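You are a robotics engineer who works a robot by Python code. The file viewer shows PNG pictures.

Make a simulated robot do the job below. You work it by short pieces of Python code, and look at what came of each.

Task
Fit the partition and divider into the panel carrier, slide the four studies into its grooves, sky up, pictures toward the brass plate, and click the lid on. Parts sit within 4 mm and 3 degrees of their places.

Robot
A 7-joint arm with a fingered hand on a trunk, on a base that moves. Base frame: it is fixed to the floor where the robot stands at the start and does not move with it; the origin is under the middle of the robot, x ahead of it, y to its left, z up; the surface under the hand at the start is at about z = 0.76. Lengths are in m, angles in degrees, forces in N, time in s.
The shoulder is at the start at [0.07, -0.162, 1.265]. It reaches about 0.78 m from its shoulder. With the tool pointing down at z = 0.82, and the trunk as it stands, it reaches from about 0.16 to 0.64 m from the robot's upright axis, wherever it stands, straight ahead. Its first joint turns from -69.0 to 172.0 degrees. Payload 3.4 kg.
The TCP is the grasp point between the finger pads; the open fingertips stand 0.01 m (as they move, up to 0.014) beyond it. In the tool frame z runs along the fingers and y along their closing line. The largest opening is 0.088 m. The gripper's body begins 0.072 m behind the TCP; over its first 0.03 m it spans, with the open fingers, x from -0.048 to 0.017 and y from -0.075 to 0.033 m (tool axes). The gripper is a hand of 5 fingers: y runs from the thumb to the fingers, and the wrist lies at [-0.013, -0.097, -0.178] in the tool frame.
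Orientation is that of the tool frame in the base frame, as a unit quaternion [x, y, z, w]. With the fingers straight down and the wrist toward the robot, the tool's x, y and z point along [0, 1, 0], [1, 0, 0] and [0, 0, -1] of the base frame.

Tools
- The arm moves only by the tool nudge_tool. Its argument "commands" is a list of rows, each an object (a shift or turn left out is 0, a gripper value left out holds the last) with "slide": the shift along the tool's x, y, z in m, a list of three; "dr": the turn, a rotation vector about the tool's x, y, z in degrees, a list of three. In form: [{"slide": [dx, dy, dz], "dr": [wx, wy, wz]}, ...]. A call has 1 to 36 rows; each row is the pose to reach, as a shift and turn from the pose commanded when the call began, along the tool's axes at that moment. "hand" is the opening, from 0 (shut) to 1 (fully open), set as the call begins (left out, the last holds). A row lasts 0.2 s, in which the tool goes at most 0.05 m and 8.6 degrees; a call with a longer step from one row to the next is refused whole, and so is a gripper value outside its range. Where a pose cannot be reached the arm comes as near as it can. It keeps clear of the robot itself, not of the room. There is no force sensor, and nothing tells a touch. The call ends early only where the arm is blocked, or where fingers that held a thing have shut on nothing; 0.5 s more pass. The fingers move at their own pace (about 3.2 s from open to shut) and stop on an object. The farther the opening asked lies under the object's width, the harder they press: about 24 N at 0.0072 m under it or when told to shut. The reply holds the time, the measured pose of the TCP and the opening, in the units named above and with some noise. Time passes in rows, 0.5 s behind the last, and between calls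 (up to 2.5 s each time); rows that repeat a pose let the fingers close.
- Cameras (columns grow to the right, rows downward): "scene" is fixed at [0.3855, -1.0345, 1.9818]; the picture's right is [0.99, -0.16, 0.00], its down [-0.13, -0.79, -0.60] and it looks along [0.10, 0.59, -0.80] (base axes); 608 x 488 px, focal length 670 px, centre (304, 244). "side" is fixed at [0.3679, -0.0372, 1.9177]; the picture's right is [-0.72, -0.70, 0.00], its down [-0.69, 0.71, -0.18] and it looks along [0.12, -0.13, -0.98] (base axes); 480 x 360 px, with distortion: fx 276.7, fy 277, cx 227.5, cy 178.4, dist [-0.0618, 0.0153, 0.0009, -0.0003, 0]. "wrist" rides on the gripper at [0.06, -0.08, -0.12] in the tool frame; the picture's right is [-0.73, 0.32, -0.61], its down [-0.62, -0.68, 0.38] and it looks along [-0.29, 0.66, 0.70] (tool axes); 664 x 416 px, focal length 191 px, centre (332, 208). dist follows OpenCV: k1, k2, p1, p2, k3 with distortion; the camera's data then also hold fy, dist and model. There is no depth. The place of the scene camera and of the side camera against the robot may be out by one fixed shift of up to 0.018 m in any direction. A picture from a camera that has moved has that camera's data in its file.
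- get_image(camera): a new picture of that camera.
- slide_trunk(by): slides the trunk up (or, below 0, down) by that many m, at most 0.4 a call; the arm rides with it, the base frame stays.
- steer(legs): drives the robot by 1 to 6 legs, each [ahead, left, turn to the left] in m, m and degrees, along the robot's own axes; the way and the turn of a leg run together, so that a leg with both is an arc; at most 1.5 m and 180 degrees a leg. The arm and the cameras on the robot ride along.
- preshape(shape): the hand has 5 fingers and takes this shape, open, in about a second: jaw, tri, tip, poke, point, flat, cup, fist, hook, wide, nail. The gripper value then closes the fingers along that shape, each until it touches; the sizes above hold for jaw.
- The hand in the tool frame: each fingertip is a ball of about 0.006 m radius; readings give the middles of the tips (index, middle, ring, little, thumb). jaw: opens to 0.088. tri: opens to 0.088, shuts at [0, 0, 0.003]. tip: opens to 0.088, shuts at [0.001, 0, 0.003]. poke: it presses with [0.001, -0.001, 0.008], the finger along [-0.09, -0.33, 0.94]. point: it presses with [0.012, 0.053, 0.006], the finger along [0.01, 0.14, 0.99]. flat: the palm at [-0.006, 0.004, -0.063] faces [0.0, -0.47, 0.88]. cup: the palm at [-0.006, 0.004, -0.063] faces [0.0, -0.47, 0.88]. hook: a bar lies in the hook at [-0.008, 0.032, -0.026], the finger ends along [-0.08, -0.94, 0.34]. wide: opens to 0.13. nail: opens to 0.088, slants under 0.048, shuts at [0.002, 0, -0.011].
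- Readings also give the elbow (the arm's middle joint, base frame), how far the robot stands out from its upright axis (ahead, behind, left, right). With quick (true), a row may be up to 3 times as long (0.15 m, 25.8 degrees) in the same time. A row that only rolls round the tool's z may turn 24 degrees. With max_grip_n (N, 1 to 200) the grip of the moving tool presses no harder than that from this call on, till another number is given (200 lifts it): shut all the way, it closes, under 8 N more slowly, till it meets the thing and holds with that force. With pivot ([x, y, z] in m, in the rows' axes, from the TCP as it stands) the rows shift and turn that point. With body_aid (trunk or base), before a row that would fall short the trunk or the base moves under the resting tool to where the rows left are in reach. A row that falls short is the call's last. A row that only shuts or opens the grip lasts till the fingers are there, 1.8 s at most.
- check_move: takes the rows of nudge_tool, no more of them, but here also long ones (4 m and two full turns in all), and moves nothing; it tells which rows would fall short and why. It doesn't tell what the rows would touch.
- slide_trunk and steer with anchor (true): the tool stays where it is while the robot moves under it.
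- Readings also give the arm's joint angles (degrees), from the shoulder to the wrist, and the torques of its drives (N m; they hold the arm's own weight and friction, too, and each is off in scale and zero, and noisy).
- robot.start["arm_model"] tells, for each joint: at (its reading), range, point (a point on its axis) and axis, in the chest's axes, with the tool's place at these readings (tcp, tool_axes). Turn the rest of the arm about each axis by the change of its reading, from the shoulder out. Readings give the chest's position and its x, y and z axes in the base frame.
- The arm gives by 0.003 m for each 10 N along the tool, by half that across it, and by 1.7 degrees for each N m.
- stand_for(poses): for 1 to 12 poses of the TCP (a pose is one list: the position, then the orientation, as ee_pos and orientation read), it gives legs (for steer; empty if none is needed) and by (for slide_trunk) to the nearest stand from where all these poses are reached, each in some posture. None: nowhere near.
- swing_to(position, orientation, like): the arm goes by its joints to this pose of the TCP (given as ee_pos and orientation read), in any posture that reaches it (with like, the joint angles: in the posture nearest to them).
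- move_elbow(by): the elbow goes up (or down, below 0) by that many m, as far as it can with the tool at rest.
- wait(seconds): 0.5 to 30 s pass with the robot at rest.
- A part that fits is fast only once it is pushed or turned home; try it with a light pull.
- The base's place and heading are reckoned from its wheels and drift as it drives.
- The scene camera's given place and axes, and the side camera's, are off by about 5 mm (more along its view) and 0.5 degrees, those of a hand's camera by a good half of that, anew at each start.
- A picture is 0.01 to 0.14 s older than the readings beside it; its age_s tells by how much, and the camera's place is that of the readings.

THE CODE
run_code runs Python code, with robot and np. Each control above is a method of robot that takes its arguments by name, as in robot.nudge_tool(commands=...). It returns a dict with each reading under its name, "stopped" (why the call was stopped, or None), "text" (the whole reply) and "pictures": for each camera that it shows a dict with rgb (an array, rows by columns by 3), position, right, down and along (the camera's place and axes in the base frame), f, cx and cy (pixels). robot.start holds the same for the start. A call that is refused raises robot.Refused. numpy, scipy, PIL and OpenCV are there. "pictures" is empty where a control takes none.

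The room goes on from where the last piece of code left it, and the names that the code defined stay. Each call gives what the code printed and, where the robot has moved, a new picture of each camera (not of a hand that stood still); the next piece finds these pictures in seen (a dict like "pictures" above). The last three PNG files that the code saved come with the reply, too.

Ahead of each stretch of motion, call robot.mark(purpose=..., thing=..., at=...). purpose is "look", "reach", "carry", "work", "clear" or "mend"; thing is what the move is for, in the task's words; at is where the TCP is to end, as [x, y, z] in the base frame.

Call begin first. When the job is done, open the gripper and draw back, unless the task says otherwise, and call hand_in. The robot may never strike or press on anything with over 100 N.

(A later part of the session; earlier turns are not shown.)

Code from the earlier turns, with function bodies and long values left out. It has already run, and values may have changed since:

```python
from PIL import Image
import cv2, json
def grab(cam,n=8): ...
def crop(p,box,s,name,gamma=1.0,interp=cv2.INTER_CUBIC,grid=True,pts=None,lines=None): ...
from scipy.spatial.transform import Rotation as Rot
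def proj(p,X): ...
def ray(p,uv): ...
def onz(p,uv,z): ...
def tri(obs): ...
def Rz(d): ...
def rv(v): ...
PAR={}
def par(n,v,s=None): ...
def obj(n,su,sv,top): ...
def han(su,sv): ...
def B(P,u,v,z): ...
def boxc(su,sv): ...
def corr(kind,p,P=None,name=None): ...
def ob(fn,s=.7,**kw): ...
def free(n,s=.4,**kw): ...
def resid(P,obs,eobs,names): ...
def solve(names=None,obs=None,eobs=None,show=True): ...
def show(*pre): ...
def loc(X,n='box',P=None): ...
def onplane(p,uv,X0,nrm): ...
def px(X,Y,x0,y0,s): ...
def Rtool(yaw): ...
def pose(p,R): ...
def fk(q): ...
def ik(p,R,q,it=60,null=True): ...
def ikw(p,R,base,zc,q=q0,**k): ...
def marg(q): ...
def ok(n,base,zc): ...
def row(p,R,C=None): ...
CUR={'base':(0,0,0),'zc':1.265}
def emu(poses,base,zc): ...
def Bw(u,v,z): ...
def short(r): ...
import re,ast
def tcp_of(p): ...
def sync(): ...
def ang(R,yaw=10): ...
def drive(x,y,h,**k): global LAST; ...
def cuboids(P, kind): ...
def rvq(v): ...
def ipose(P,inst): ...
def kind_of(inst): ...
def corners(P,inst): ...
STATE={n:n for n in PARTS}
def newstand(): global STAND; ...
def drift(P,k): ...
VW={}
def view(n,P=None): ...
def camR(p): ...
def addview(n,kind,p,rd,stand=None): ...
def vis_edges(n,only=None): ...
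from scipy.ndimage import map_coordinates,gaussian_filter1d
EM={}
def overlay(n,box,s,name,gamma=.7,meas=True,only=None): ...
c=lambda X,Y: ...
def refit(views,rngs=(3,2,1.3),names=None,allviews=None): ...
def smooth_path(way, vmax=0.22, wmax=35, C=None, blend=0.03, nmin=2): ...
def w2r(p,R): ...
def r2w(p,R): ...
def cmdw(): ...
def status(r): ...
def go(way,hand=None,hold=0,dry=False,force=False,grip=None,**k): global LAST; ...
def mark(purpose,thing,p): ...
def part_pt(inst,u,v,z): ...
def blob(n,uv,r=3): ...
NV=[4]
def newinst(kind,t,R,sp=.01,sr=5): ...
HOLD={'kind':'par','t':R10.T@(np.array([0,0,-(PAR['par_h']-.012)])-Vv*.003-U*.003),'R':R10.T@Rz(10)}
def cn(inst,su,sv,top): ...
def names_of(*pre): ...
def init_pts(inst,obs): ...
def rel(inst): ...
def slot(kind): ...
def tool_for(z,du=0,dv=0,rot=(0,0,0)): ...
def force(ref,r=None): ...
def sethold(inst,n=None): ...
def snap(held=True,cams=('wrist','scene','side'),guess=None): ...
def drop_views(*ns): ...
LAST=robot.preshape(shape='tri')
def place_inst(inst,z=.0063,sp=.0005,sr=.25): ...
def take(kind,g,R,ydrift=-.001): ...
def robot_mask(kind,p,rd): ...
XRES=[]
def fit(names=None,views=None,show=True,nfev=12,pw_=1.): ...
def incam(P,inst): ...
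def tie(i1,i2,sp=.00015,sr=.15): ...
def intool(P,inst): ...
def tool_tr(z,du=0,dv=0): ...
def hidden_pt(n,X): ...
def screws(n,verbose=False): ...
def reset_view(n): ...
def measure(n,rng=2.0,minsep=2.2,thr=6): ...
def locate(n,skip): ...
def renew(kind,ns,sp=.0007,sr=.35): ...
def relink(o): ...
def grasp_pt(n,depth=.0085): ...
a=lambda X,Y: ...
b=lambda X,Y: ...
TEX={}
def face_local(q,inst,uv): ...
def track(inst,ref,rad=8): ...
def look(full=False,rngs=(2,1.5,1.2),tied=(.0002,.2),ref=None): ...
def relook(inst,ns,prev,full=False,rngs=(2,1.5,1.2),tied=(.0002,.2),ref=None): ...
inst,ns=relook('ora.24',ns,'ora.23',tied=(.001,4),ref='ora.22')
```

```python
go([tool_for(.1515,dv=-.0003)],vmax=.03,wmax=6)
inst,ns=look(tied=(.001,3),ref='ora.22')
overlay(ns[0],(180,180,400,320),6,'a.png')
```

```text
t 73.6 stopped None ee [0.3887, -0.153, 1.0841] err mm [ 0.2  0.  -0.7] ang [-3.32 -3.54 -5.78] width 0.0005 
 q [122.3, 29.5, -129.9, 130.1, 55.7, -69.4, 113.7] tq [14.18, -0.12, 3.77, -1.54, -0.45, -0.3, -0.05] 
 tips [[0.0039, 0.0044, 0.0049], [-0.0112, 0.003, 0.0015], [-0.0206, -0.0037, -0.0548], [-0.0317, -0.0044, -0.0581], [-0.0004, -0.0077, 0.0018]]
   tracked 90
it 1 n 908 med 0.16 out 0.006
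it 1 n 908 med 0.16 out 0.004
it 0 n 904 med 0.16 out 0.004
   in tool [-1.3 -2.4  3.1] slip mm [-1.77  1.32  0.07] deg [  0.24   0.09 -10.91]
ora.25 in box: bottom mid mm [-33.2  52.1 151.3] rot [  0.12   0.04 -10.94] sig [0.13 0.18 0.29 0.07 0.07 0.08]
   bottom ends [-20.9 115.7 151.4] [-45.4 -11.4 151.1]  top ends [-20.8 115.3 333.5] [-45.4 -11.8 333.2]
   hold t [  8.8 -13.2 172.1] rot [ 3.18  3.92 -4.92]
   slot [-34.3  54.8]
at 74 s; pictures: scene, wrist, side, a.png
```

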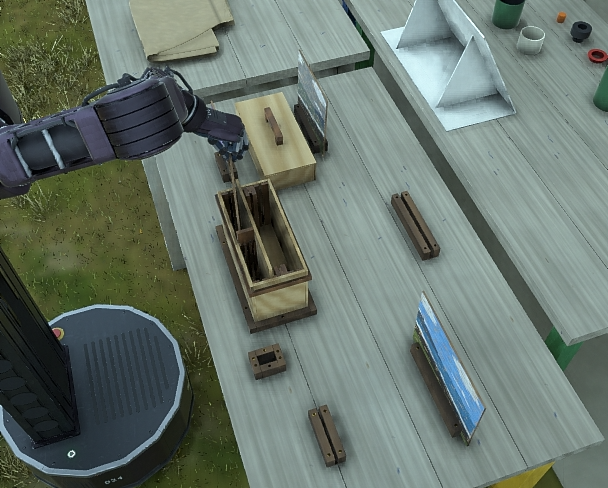

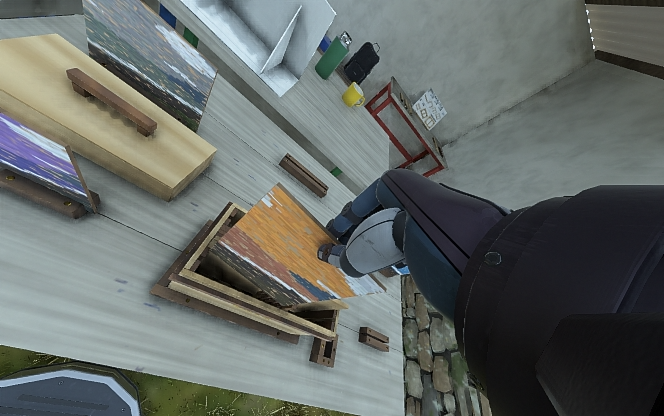

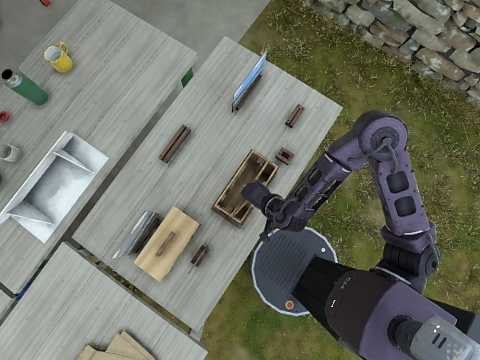

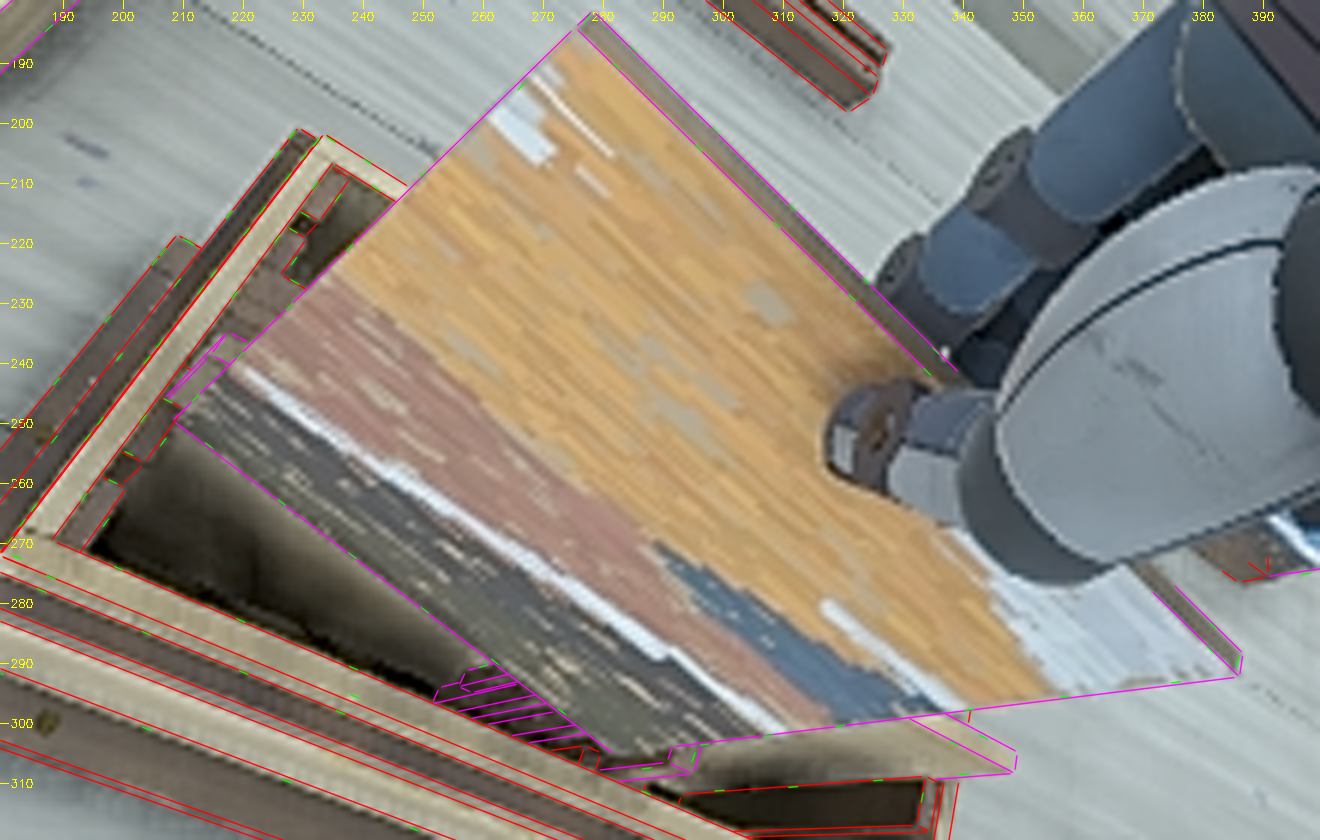

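```python
go([tool_for(.153,dv=.0015,rot=(0,0,-4))],vmax=.03,wmax=6,grip=200,hold=3)
inst,ns=look(tied=(.001,5),ref='ora.22')
overlay(ns[0],(180,170,400,320),6,'a.png')
```

```text
t 76.0 stopped None ee [0.3863, -0.1507, 1.0868] err mm [-0.  -2.2  0.3] ang [-3.27 -3.94  1.37] width 0.0003 
 q [123.7, 31.2, -130.9, 131.4, 53.1, -64.8, 108.6] tq [12.86, -0.51, 3.56, -1.56, -0.56, -0.27, 0.01] 
 tips [[0.0068, 0.0017, 0.0029], [-0.0062, 0.0054, 0.0034], [-0.0206, -0.0037, -0.0548], [-0.0317, -0.0044, -0.0581], [-0.0013, -0.007, 0.0008]]
   tracked 0
it 2 n 907 med 0.16 out 0.01
it 1 n 908 med 0.16 out 0.007
it 1 n 899 med 0.16 out 0.003
   in tool [-2.6 -2.9  2.2] slip mm [-1.3  -0.42 -0.89] deg [-0.07 -0.55 -0.21]
ora.26 in box: bottom mid mm [-33.2  53.9 154.8] rot [-0.15 -0.81 -3.98] sig [0.31 0.86 0.62 0.35 0.14 0.28]
   bottom ends [-28.7 118.5 154.7] [-37.7 -10.7 155. ]  top ends [-31.3 119.  336.8] [-40.2 -10.1 337. ]
   hold t [  6.2 -12.1 170.5] rot [ 3.03  3.11 -4.92]
   slot [-34.3  54.8]
at 76 s; pictures: scene, wrist, side, a.png
```

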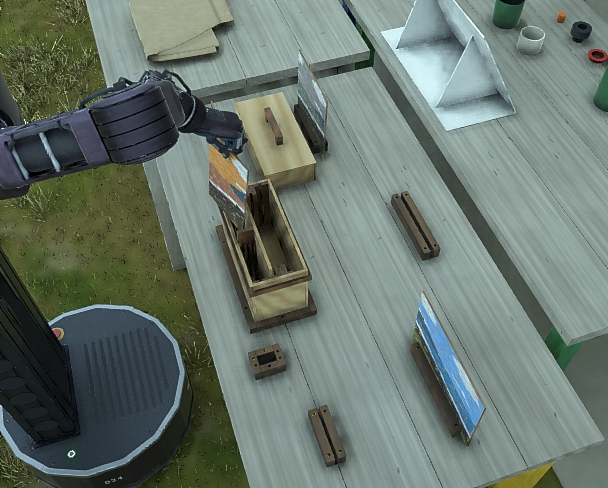

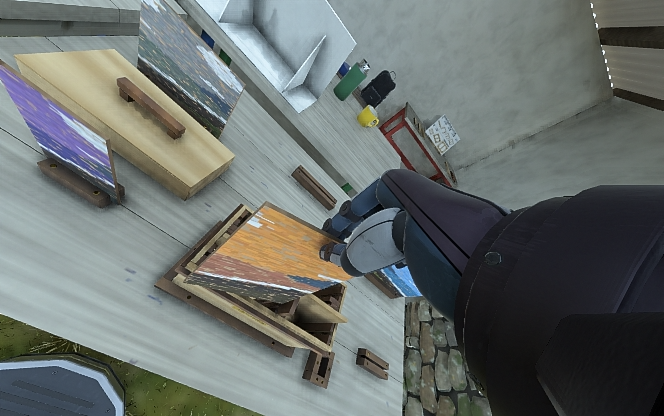

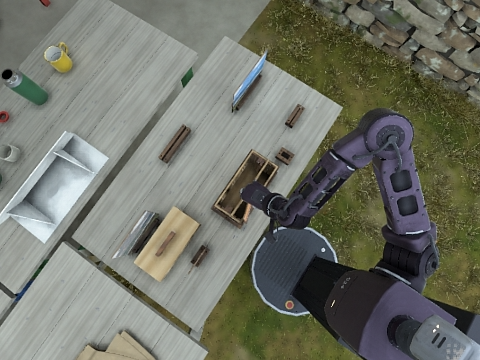

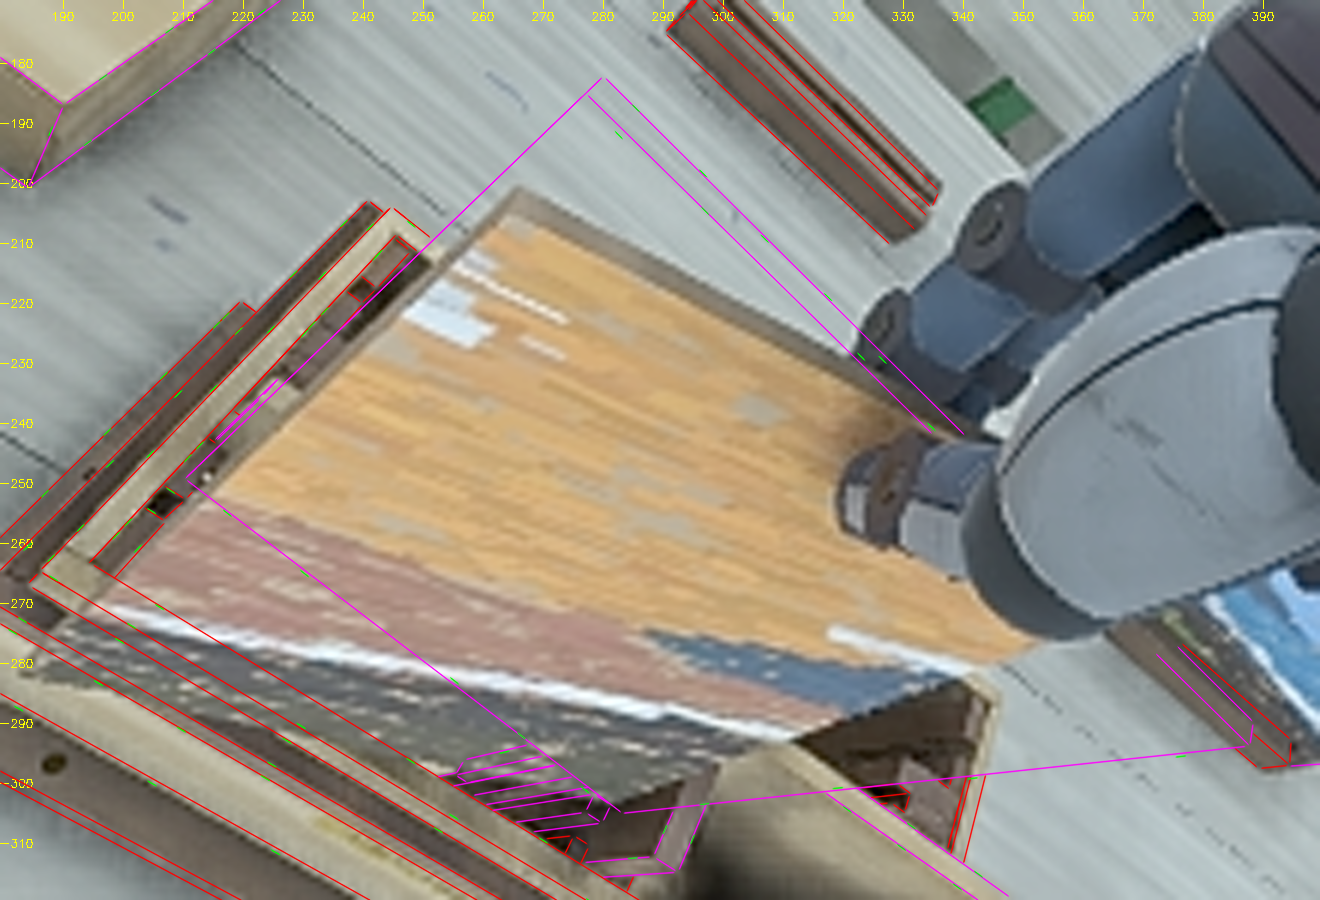

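```python
from scipy.optimize import minimize
def coarse(inst,ref):
    n='w'+inst.split('.')[1];rn='w'+ref.split('.')[1];k=kind_of(inst);q=view(n);qr=view(rn);w,h=PAR[k+'_w'],PAR[k+'_h']
    vv,zz=np.meshgrid(np.linspace(-w/2+.005,w/2-.005,26),np.linspace(.01,h-.006,34));L=np.c_[np.full(vv.size,-PAR[k+'_t']/2),vv.ravel(),zz.ravel()]
    tr,Rr_=ipose(PAR,ref);ur=proj(qr,L@Rr_.T+tr);keep=(VW[rn]['mask'][ur[:,1].astype(int),ur[:,0].astype(int)]==0)
    t,R=ipose(PAR,inst);keep&=(L@R.T+t)[:,2]>PAR['zt']+PAR['box_h'];L=L[keep];ur=ur[keep]
    im=cv2.GaussianBlur(VW[n]['im'],(0,0),2.);imr=cv2.GaussianBlur(VW[rn]['im'],(0,0),2.)
    smp=lambda im,uv:cv2.remap(im,uv[:,:1].astype(np.float32),uv[:,1:].astype(np.float32),cv2.INTER_LINEAR)[:,0]
    A=smp(imr,ur);c=np.array([0,0,h-.013]);pc=t+R@c
    def cost(x):
        uv=proj(q,(L-c)@(R@rvq(x)).T+pc);Bv=smp(im,uv);ok_=VW[n]['mask'][np.clip(uv[:,1],0,415).astype(int),np.clip(uv[:,0],0,663).astype(int)]==0
        g=A[ok_].mean(0)/Bv[ok_].mean(0);return np.minimum(np.abs(A[ok_]-Bv[ok_]*np.clip(g,.8,1.25)),50).mean()
    best=min(((cost([a,b,c_]),a,b,c_) for a in range(-9,10,3) for b in range(-14,15,2) for c_ in range(-28,29,4)))
    s=minimize(cost,best[1:],method='Nelder-Mead',options=dict(initial_simplex=np.array(best[1:])+np.r_[np.zeros((1,3)),np.eye(3)*1.5],xatol=.05,fatol=.01))
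    R2=R@rvq(s.x);sv=NV[0];NV[0]=int(n[1:]);newinst(k,pc-R2@c,R2);NV[0]=sv;print('   coarse',np.round(s.x,1),round(s.fun,1))
def relook(inst,ns,prev,full=False,rngs=(2,1.5,1.2),tied=(.001,10),ref=None):
    k=kind_of(inst)
    if prev:
        a,Ra=incam(PAR,prev);q=view(ns[0]);R_=q['R']@Ra;sv=NV[0];NV[0]=int(ns[0][1:]);newinst(k,q['position']+q['R']@a-R_@[0,0,PAR['han_h' if k=='lid' else k+'_h']-.013],R_);NV[0]=sv
        XRES[:]=[x for x in XRES if ns[0] not in x[0]]
        if tied: tie(prev,inst,*tied)
    if ref:
        coarse(inst,ref);locate(ns[0],inst)
        for n in ns: EM[n]=[r for r in EM.get(n,[]) if r[0]!=inst]
        for rad in (6,3): m=track(inst,ref,rad);fit(names_of(inst),ns[:1],show=False)
        print('   tracked',m)
    for rg in rngs:
        for n in ns: measure(n,rg)
        fit(names_of(inst,ns[0]),ns,show=False)
    if full: refit(ns,(1.2,))
    if prev:
        a,Ra=intool(PAR,prev);b,Rb=intool(PAR,inst);print('   in tool',np.round(b*1e3,1),'slip mm',np.round((b-a)*1e3,2),'deg',np.round(np.degrees(Rot.from_matrix(Ra.T@Rb).as_rotvec()),2))
    rel(inst);sethold(inst);print('   slot',np.round(np.array(slot(k))*1e3,1));return inst,ns
inst,ns=relook('ora.26',ns,'ora.25',ref='ora.22')
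overlay(ns[0],(170,170,400,320),6,'a.png');overlay(ns[1],(195,120,275,270),8,'b.png',only=[inst],meas=False)
ims=[cv2.resize(VW[n]['p']['rgb'][185:280,305:385],None,fx=3.5,fy=3.5,interpolation=cv2.INTER_CUBIC) for n in ('w22','w23','w24','w25','w26','w4','w5','w14','w17','w19')]
Image.fromarray((255*(np.vstack([np.hstack(ims[:5]),np.hstack(ims[5:])])/255.)**.65).astype(np.uint8)).save('c.png')
```

```text
coarse [ 1.3  7.1 21.3] 3.1
   tracked 87
   in tool [-0.8 -2.1  2.6] slip mm [ 0.43  0.34 -0.53] deg [ 0.77  7.38 20.87]
ora.26 in box: bottom mid mm [-55.8  55.7 155.7] rot [ 0.9   7.09 17.1 ] sig [0.13 0.19 0.3  0.07 0.07 0.07]
   bottom ends [-74.8 117.6 157.9] [-36.9  -6.2 153.5]  top ends [-52.2 118.1 338.6] [-14.4  -5.7 334.2]
   hold t [  8.3 -34.6 168. ] rot [ 4.82 10.36 16.35]
   slot [-34.3  54.8]
at 76 s; pictures: a.png, b.png, c.png
```

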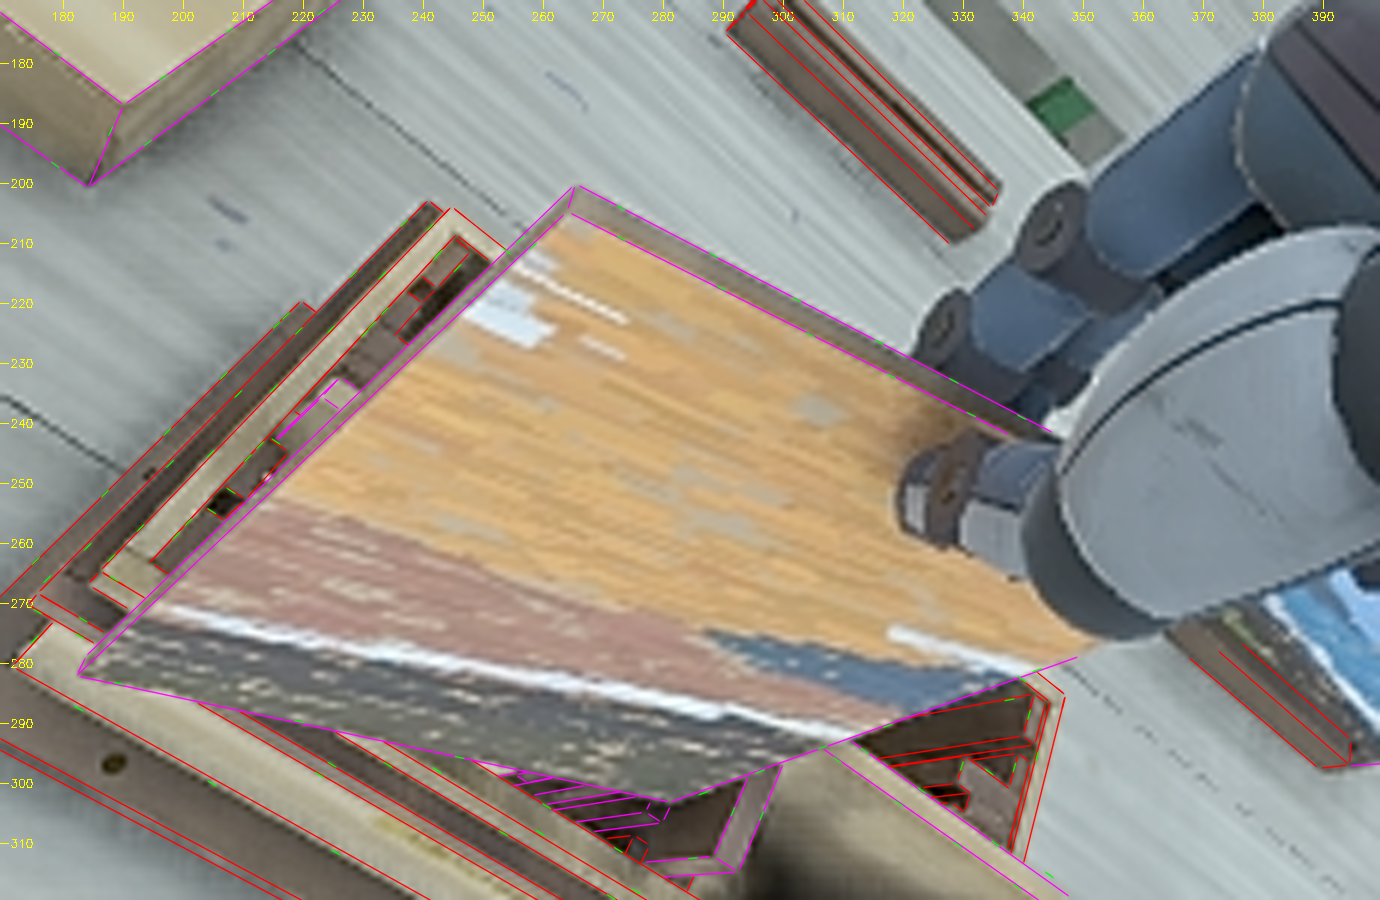

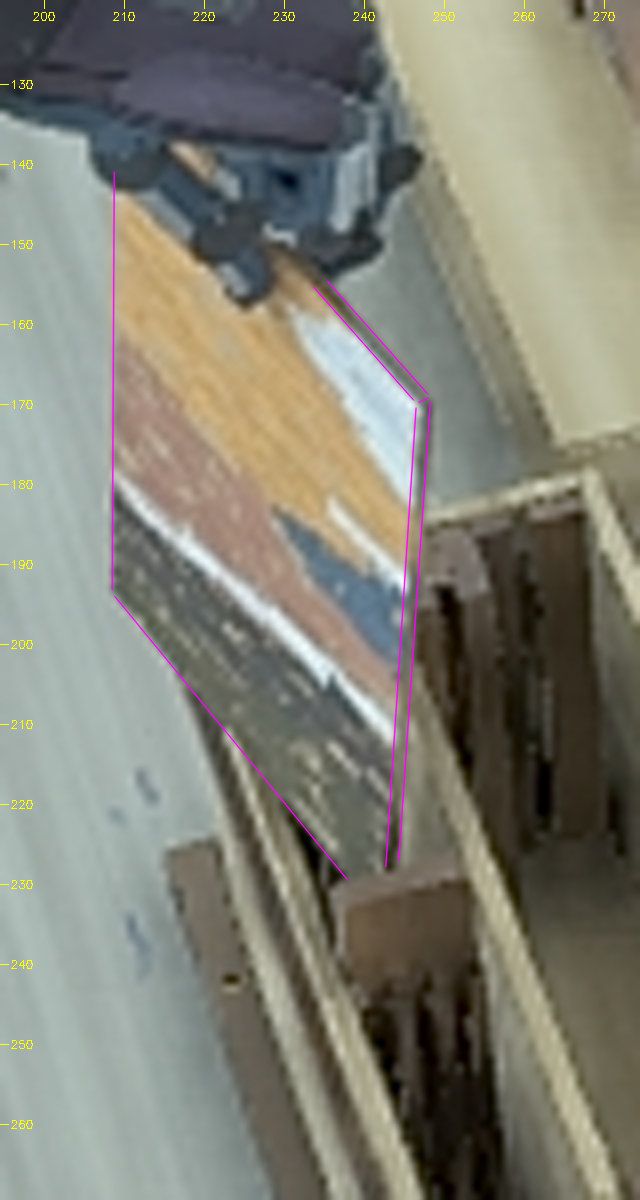

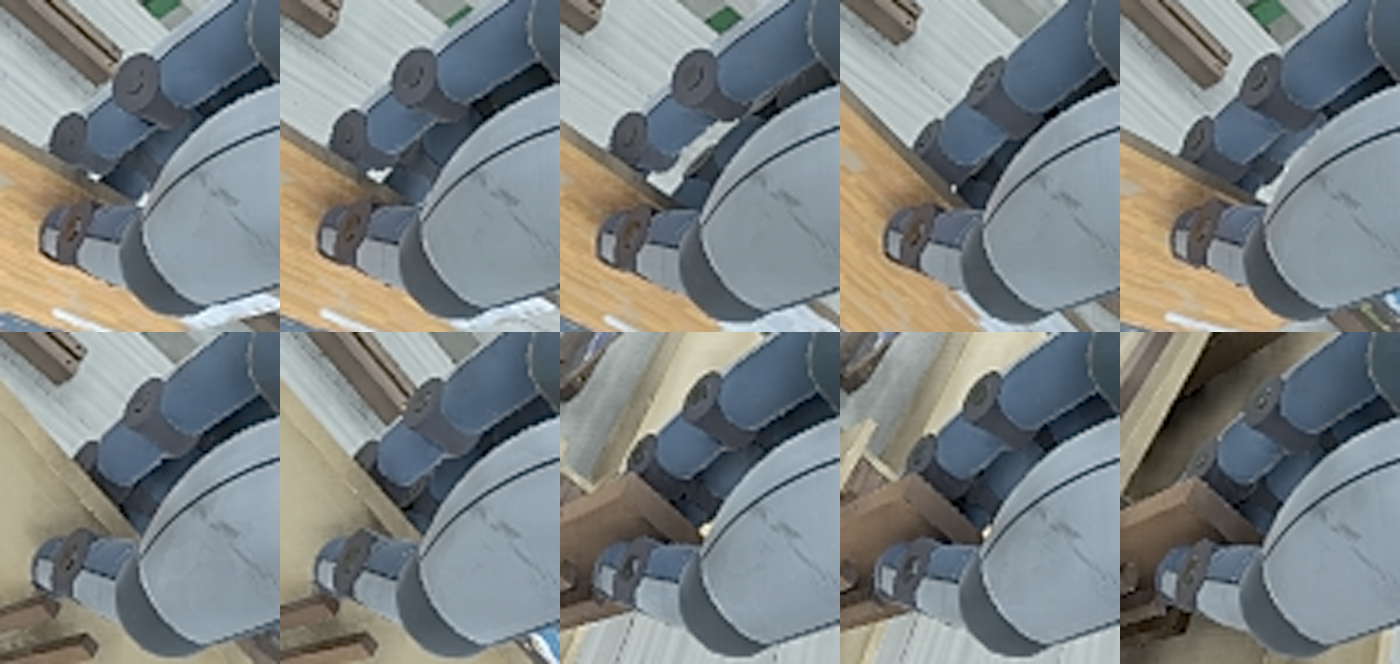

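```python
go([tool_for(.154,dv=.001)],vmax=.03,wmax=10,dry=True)
go([tool_for(.154,dv=.001),tool_for(.008)],vmax=.05,wmax=10,dry=True)
for z in (.154,.008):
  for dz in (0,.1,.18):
    q,e=ikw(*w2r(*tool_for(z)),CUR['base'],CUR['zc']+dz,q=LAST['joint angles']);print(z,dz,np.round(q),round(e,4))
```

```text
NOT MOVED 12 every row is in reach
NOT MOVED 26 every row is in reach
0.154 0 [ 123.   22. -132.  132.   55.  -79.  131.] 0.0
0.154 0.1 [ 106.   18. -138.  126.   39.  -81.  140.] 0.0073
0.154 0.18 [  86.   23. -130.  117.   25.  -81.  132.] 0.0367
0.008 0 [  96.   19. -137.  121.   32.  -81.  139.] 0.0196
0.008 0.1 [ 21.  25. -58. 106. -16. -81.  74.] 0.0207
0.008 0.18 [ 10.  15. -45.  88. -29. -66.  70.] 0.0
at 76 s; pictures: scene, wrist, side
```

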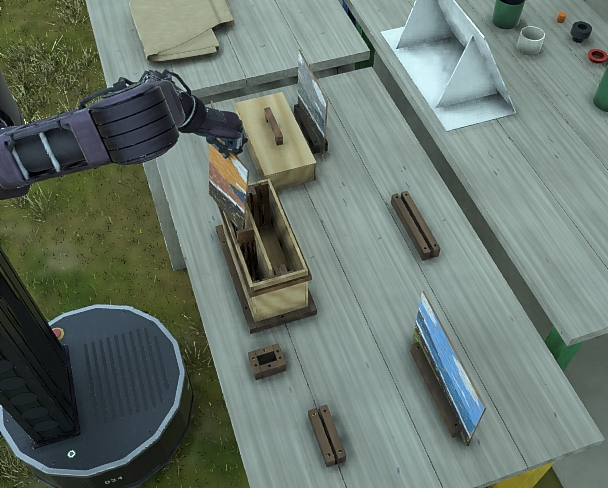

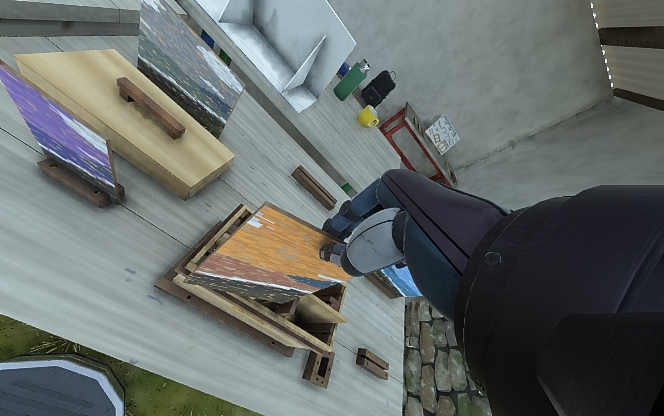

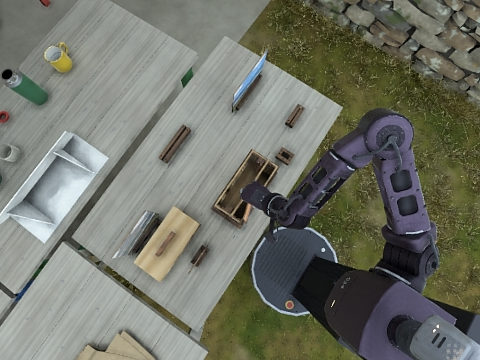

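```python
go([tool_for(.154,dv=.001)],vmax=.03,wmax=10)
inst,ns=look(tied=(.001,10),ref='ora.22')
overlay(ns[0],(170,170,400,320),6,'a.png')
```

```text
t 78.8 stopped None ee [0.387, -0.1489, 1.0872] err mm [-0.2  0.5  0.8] ang [ -4.91 -10.28 -15.9 ] width 0.0003 
 q [127.0, 17.4, -136.2, 131.6, 56.1, -74.5, 134.3] tq [13.88, 0.07, 2.71, -1.61, -0.43, -0.5, -0.01] 
 tips [[0.0068, 0.003, 0.004], [-0.0077, 0.0038, 0.0033], [-0.0206, -0.0037, -0.0548], [-0.0317, -0.0044, -0.0581], [0.0001, -0.0075, 0.0021]]
   coarse [ -0.4  -1.5 -10.9] 4.5
   tracked 102
   in tool [-0.1 -2.   2.8] slip mm [0.75 0.08 0.23] deg [ -0.97  -1.32 -11.32]
ora.27 in box: bottom mid mm [-30.7  53.6 154. ] rot [ -1.11  -1.13 -11.49] sig [0.13 0.22 0.32 0.08 0.08 0.08]
   bottom ends [-17.8 117.1 152.9] [-43.6  -9.8 155.1]  top ends [-21.  120.9 334.9] [-46.8  -5.9 337.1]
   hold t [  7.2 -30.6 168.8] rot [2.81 9.48 4.95]
   slot [-34.3  54.8]
at 79 s; pictures: scene, wrist, side, a.png
```

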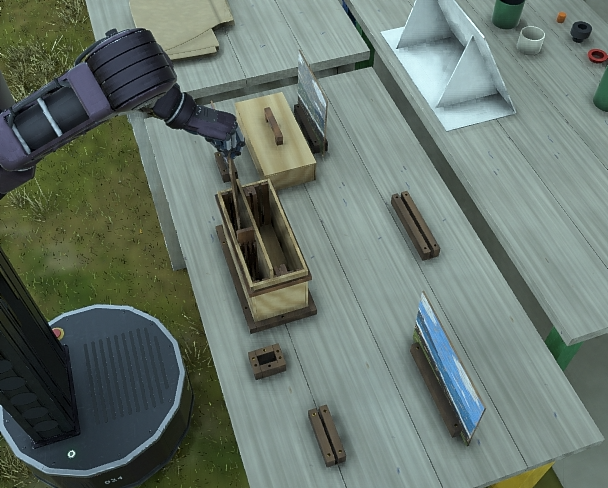

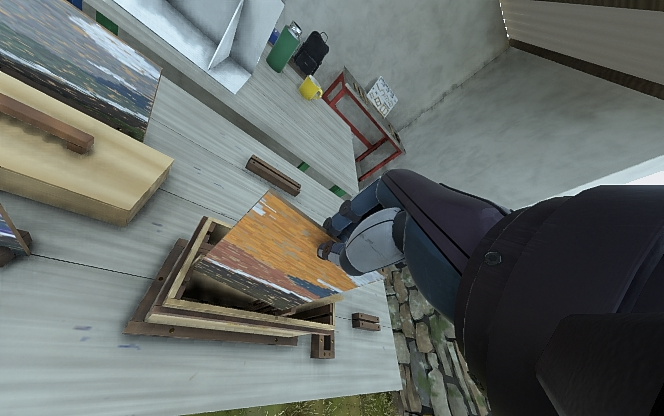

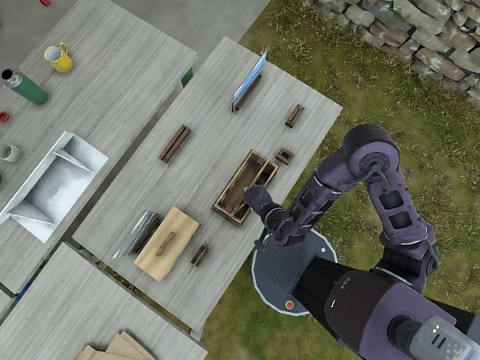

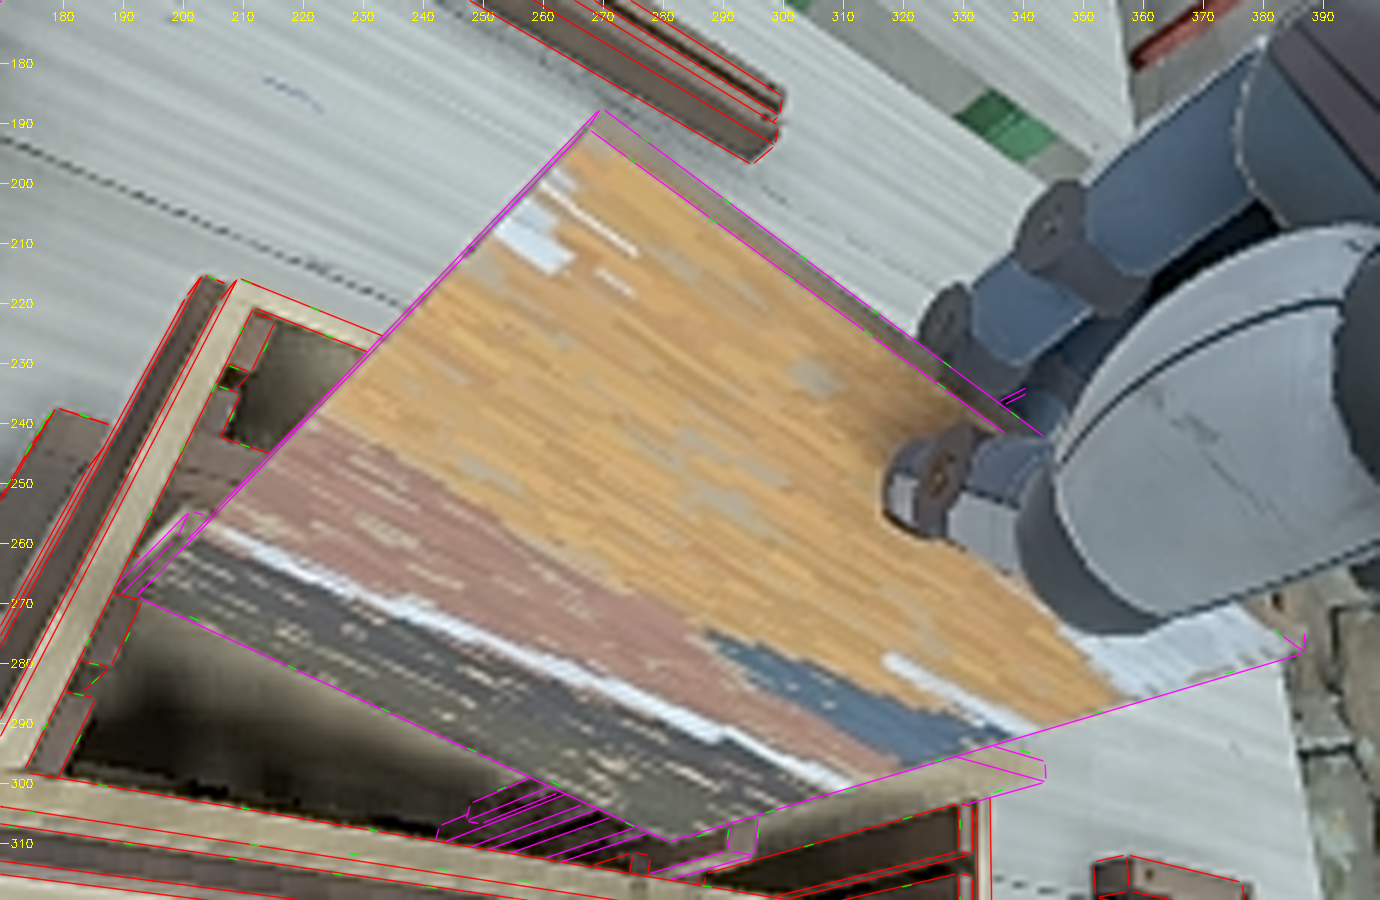

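```python
import io,contextlib
def quick(ref):
    with contextlib.redirect_stdout(io.StringIO()): inst,ns=look(tied=(.001,10),ref=ref,rngs=(1.5,))
    a,Ra=intool(PAR,inst);e=[np.round(loc(cn(inst,0,s,0)(PAR))*1e3,1) for s in (1,-1)]
    print(inst,'t',LAST['t'],'in hand',np.round(np.degrees(Rot.from_matrix(Rtool(0)@Ra).as_rotvec()),1),np.round(a*1e3,1),'ends',*e,'w',LAST['width'],np.round(np.array(LAST['fingertips'])[[0,1,4]].ravel()*1e3,1))
    return inst,ns
go([tool_for(.154,dv=.001)],vmax=.03,wmax=12)
inst,ns=quick('ora.22')
for i in range(4):
    LAST=robot.wait(seconds=.5);inst,ns=quick('ora.22')
```

```text
t 80.4 stopped None ee [0.3863, -0.1498, 1.0862] err mm [-0.6  0.8 -0.2] ang [-2.63 -9.55 -4.7 ] width 0.0003 
 q [127.8, 23.7, -138.2, 134.3, 47.1, -67.0, 126.6] tq [12.58, 0.13, 2.83, -1.51, -0.61, -0.41, -0.03] 
 tips [[0.0068, 0.003, 0.004], [-0.0077, 0.0038, 0.0033], [-0.0206, -0.0037, -0.0548], [-0.0317, -0.0044, -0.0581], [0.0001, -0.0075, 0.0021]]
ora.28 t 80.4 in hand [2.5 8.6 3.3] [ 0.1 -2.1  2.8] ends [-29.  121.  153.5] [-33.2  -8.4 153.1] w 0.0003 [ 6.8  3.   4.  -7.7  3.8  3.3  0.1 -7.5  2.1]
ora.29 t 80.9 in hand [2.4 8.5 3.4] [ 0.2 -2.1  2.7] ends [-28.9 121.2 153.2] [-32.9  -8.3 153.1] w 0.0003 [ 6.8  3.   4.  -7.7  3.8  3.3  0.1 -7.5  2.1]
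ora.30 t 81.4 in hand [2.3 8.4 3.8] [ 0.3 -2.1  2.9] ends [-28.8 120.8 152.9] [-32.1  -8.7 153.2] w 0.0003 [ 6.8  3.   4.  -6.9  3.9  3.6  0.1 -7.5  2.1]
ora.31 t 81.9 in hand [2.3 8.4 3.8] [ 0.3 -2.1  2.8] ends [-28.8 121.  153. ] [-32.   -8.5 153.2] w 0.0003 [ 6.8  3.   4.  -6.9  3.9  3.6  0.1 -7.5  2.1]
ora.32 t 82.5 in hand [2.3 8.4 3.8] [ 0.3 -2.1  2.8] ends [-28.8 120.9 153. ] [-32.1  -8.6 153.2] w 0.0003 [ 6.8  3.   4.  -6.9  3.9  3.6  0.1 -7.5  2.1]
at 82 s; pictures: scene, wrist, side
```

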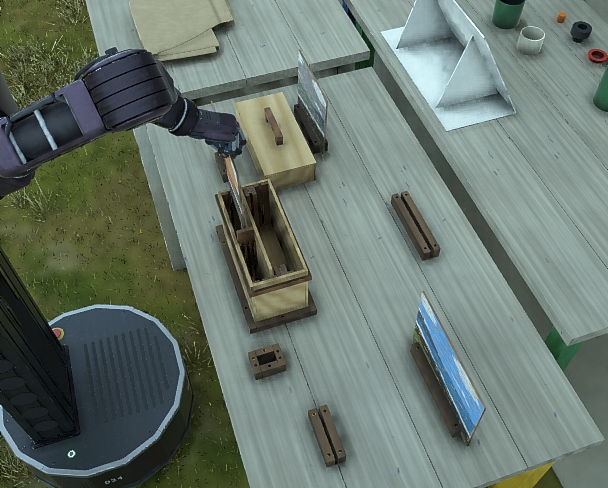

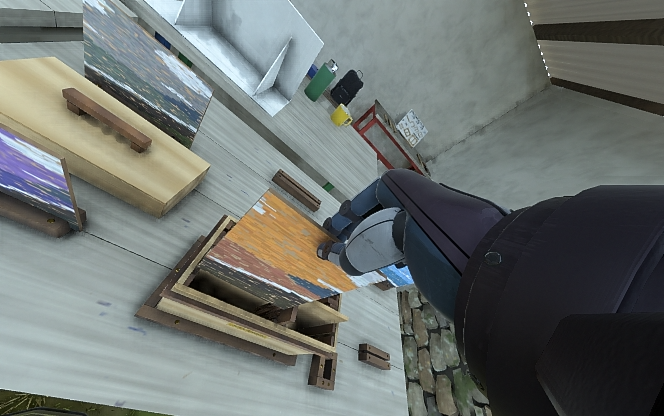

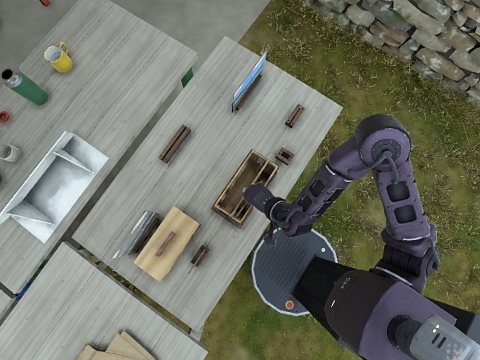

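```python
def prune(keep=()):
    cur=set(STATE.values())|set(keep);ks=set(i.split('.')[1] for i in cur if '.' in i)
    drop_views(*[n for n in list(VW) if n!='tool' and re.sub(r'\D','',n) and int(re.sub(r'\D','',n))>21 and re.sub(r'\D','',n) not in ks])
    XRES[:]=[x for x in XRES if all(v in VW for v in x[0])]
di=renew('div',ns);pi=renew('par',ns);refit(ns,(2,1.3),names_of(di,pi,inst,ns[0]),ns);rel(di);rel(inst);sethold(inst);prune(['ora.22'])
go([tool_for(.1515,dv=-.0003)],vmax=.02,wmax=4)
inst,ns=quick('ora.22');print(slot('ora'))
```

```text
it 1 n 2322 med 0.12 out 0.002
it 1 n 2322 med 0.12 out 0.001
div.32 in box: bottom mid mm [-34.2 -14.9   8.2] rot [-0.02  0.04  0.01] sig [0.46 0.36 0.38 0.09 0.21 0.35]
   bottom ends [-17.4 -14.9   8.2] [-51.  -14.9   8.3]  top ends [-17.3 -14.8 178.7] [-50.9 -14.8 178.7]
ora.32 in box: bottom mid mm [-30.5  56.1 153. ] rot [-0.1  -1.08 -1.42] sig [0.12 0.21 0.29 0.08 0.07 0.08]
   bottom ends [-28.9 120.8 152.9] [-32.1  -8.6 153.1]  top ends [-32.3 121.2 335. ] [-35.5  -8.2 335.2]
   hold t [  7.9 -27.  170.4] rot [2.63 8.42 3.51]
t 83.5 stopped None ee [0.3866, -0.1533, 1.0854] err mm [-0.1 -0.8  0.5] ang [-2.56 -8.74 -3.4 ] width 0.0003 
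 q [126.9, 26.0, -137.4, 134.3, 46.7, -66.4, 123.3] tq [13.69, 0.09, 2.95, -1.09, -0.59, -0.49, 0.0] 
 tips [[0.0068, 0.003, 0.004], [-0.0069, 0.0039, 0.0036], [-0.0206, -0.0037, -0.0548], [-0.0317, -0.0044, -0.0581], [0.0001, -0.0075, 0.0021]]
ora.33 t 83.5 in hand [2.5 8.3 3.7] [ 0.4 -2.2  2.6] ends [-33.8 119.  152. ] [-33.8 -10.5 151.7] w 0.0003 [ 6.8  3.   4.  -6.9  3.9  3.6  0.1 -7.5  2.1]
(-0.034267587467467595, 0.05482328849614991)
at 84 s; pictures: scene, wrist, side
```

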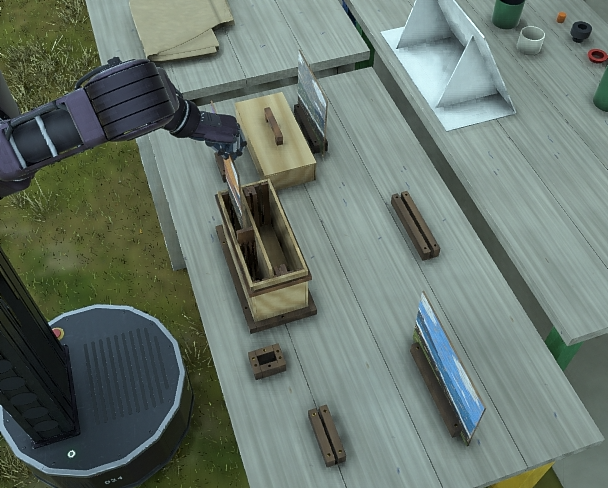

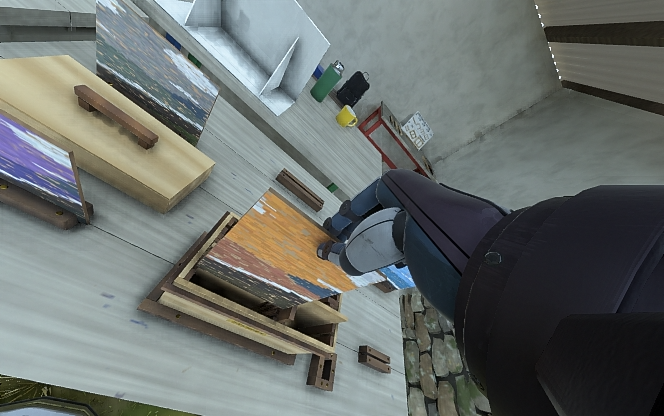

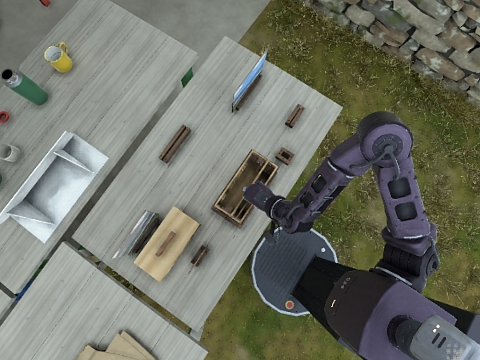

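```python
ref=LAST
go([tool_tr(.140,du=.0001,dv=-.0004)],vmax=.02);force(ref)
inst,ns=quick('ora.22')
overlay(ns[0],(170,170,400,320),6,'a.png')
```

```text
t 84.8 stopped None ee [0.388, -0.1514, 1.0731] err mm [1.7 1.  0.1] ang [-2.56 -8.74 -3.4 ] width 0.0003 
 q [124.6, 25.7, -137.7, 134.0, 44.6, -67.4, 124.6] tq [12.65, -0.74, 2.95, -1.46, -0.62, -0.54, 0.03] 
 tips [[0.0068, 0.003, 0.004], [-0.0069, 0.0039, 0.0036], [-0.0206, -0.0037, -0.0548], [-0.0317, -0.0044, -0.0581], [0.0001, -0.0075, 0.0021]]
   force on hand (chest axes) [-2.6 -2.1  3.9]
ora.34 t 84.8 in hand [2.3 8.3 3.7] [ 0.4 -2.2  2.6] ends [-33.5 118.8 140.3] [-33.7 -10.7 140.5] w 0.0003 [ 6.8  3.   4.  -6.9  3.9  3.6  0.1 -7.5  2.1]
at 85 s; pictures: scene, wrist, side, a.png
```

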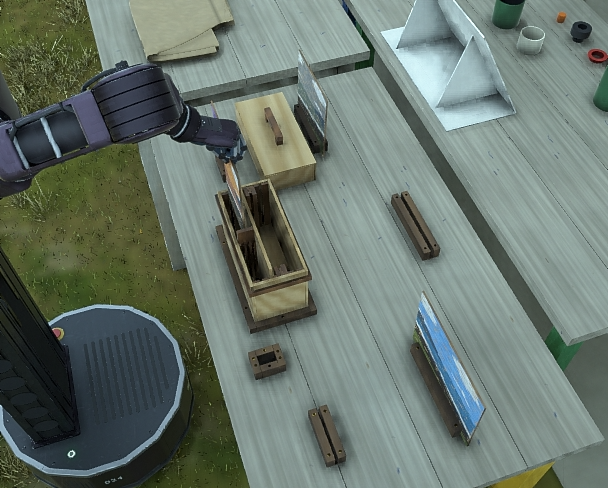

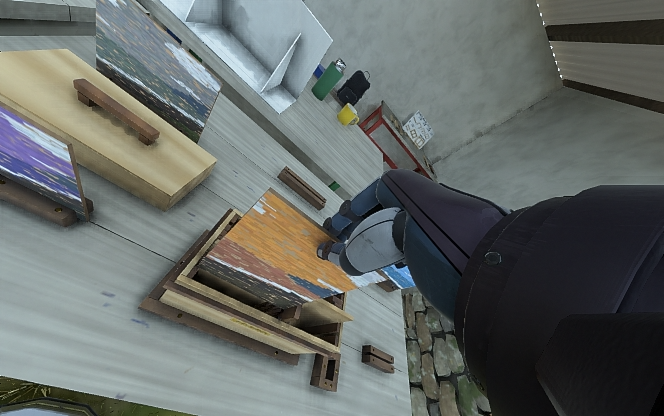

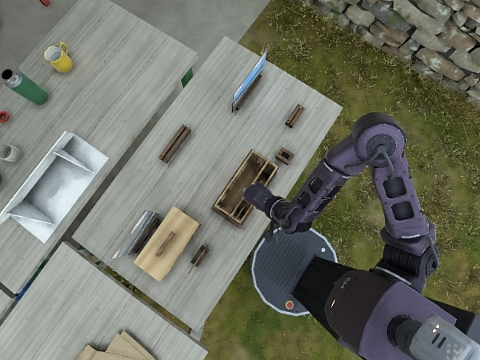

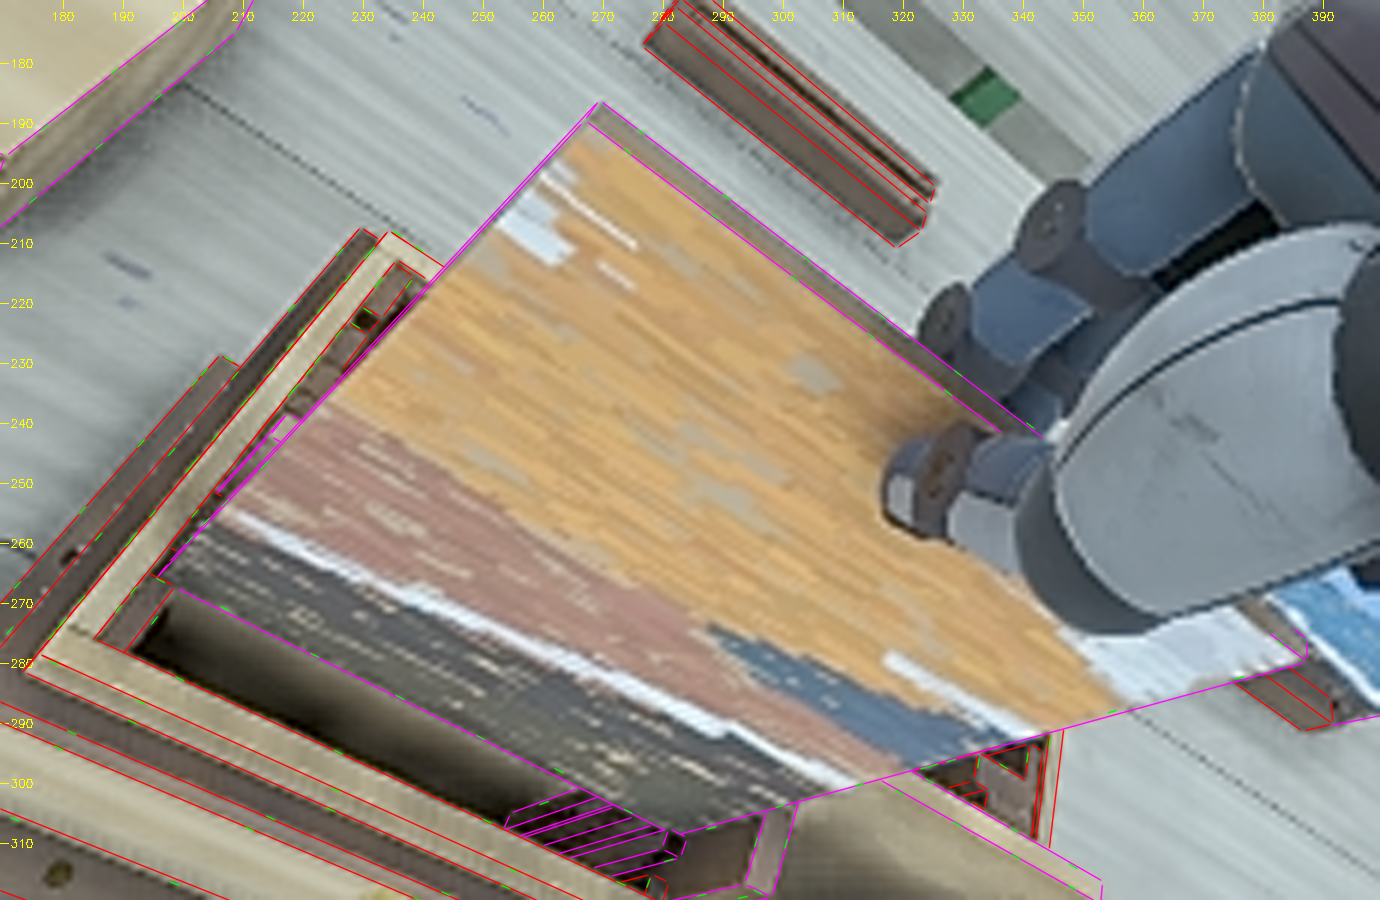

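```python
go([tool_for(.12,dv=-.0002),tool_for(.0075,dv=-.0002)],vmax=.06,wmax=5,blend=0)
inst,ns=look(tied=(.001,1.),ref='ora.22')
overlay(ns[0],(130,140,420,400),4,'a.png')
```

```text
t 88.0 stopped None ee [0.3871, -0.1507, 0.9397] err mm [ 0.3  1.4 -0.4] ang [-2.35 -8.26 -3.  ] width 0.0003 
 q [99.0, 23.6, -140.2, 123.7, 23.4, -73.0, 130.9] tq [14.12, -0.28, 3.05, 0.0, -0.57, -0.62, 0.03] 
 tips [[0.0084, 0.0032, 0.0036], [-0.0069, 0.0039, 0.0036], [-0.0206, -0.0037, -0.0548], [-0.0317, -0.0044, -0.0581], [0.0001, -0.0075, 0.0021]]
   coarse [ 11.5 -28.8  11.1] 5.7
   tracked 0
   in tool [-0.3 -3.   2.2] slip mm [-0.68 -0.74 -0.37] deg [ 11.45 -25.67   0.03]
ora.35 in box: bottom mid mm [37.4 87.8 27.2] rot [ 11.63 -25.55   0.41] sig [3.9  2.49 1.42 0.67 1.09 0.6 ]
   bottom ends [ 34.1 151.3  39.8] [40.7 24.4 14.7]  top ends [-43.8 115.5 200.4] [-37.1 -11.4 175.4]
   hold t [ 44.1  45.9 158.6] rot [ 14.83 -17.21   2.38]
   slot [-34.3  54.8]
at 88 s; pictures: scene, wrist, side, a.png
```

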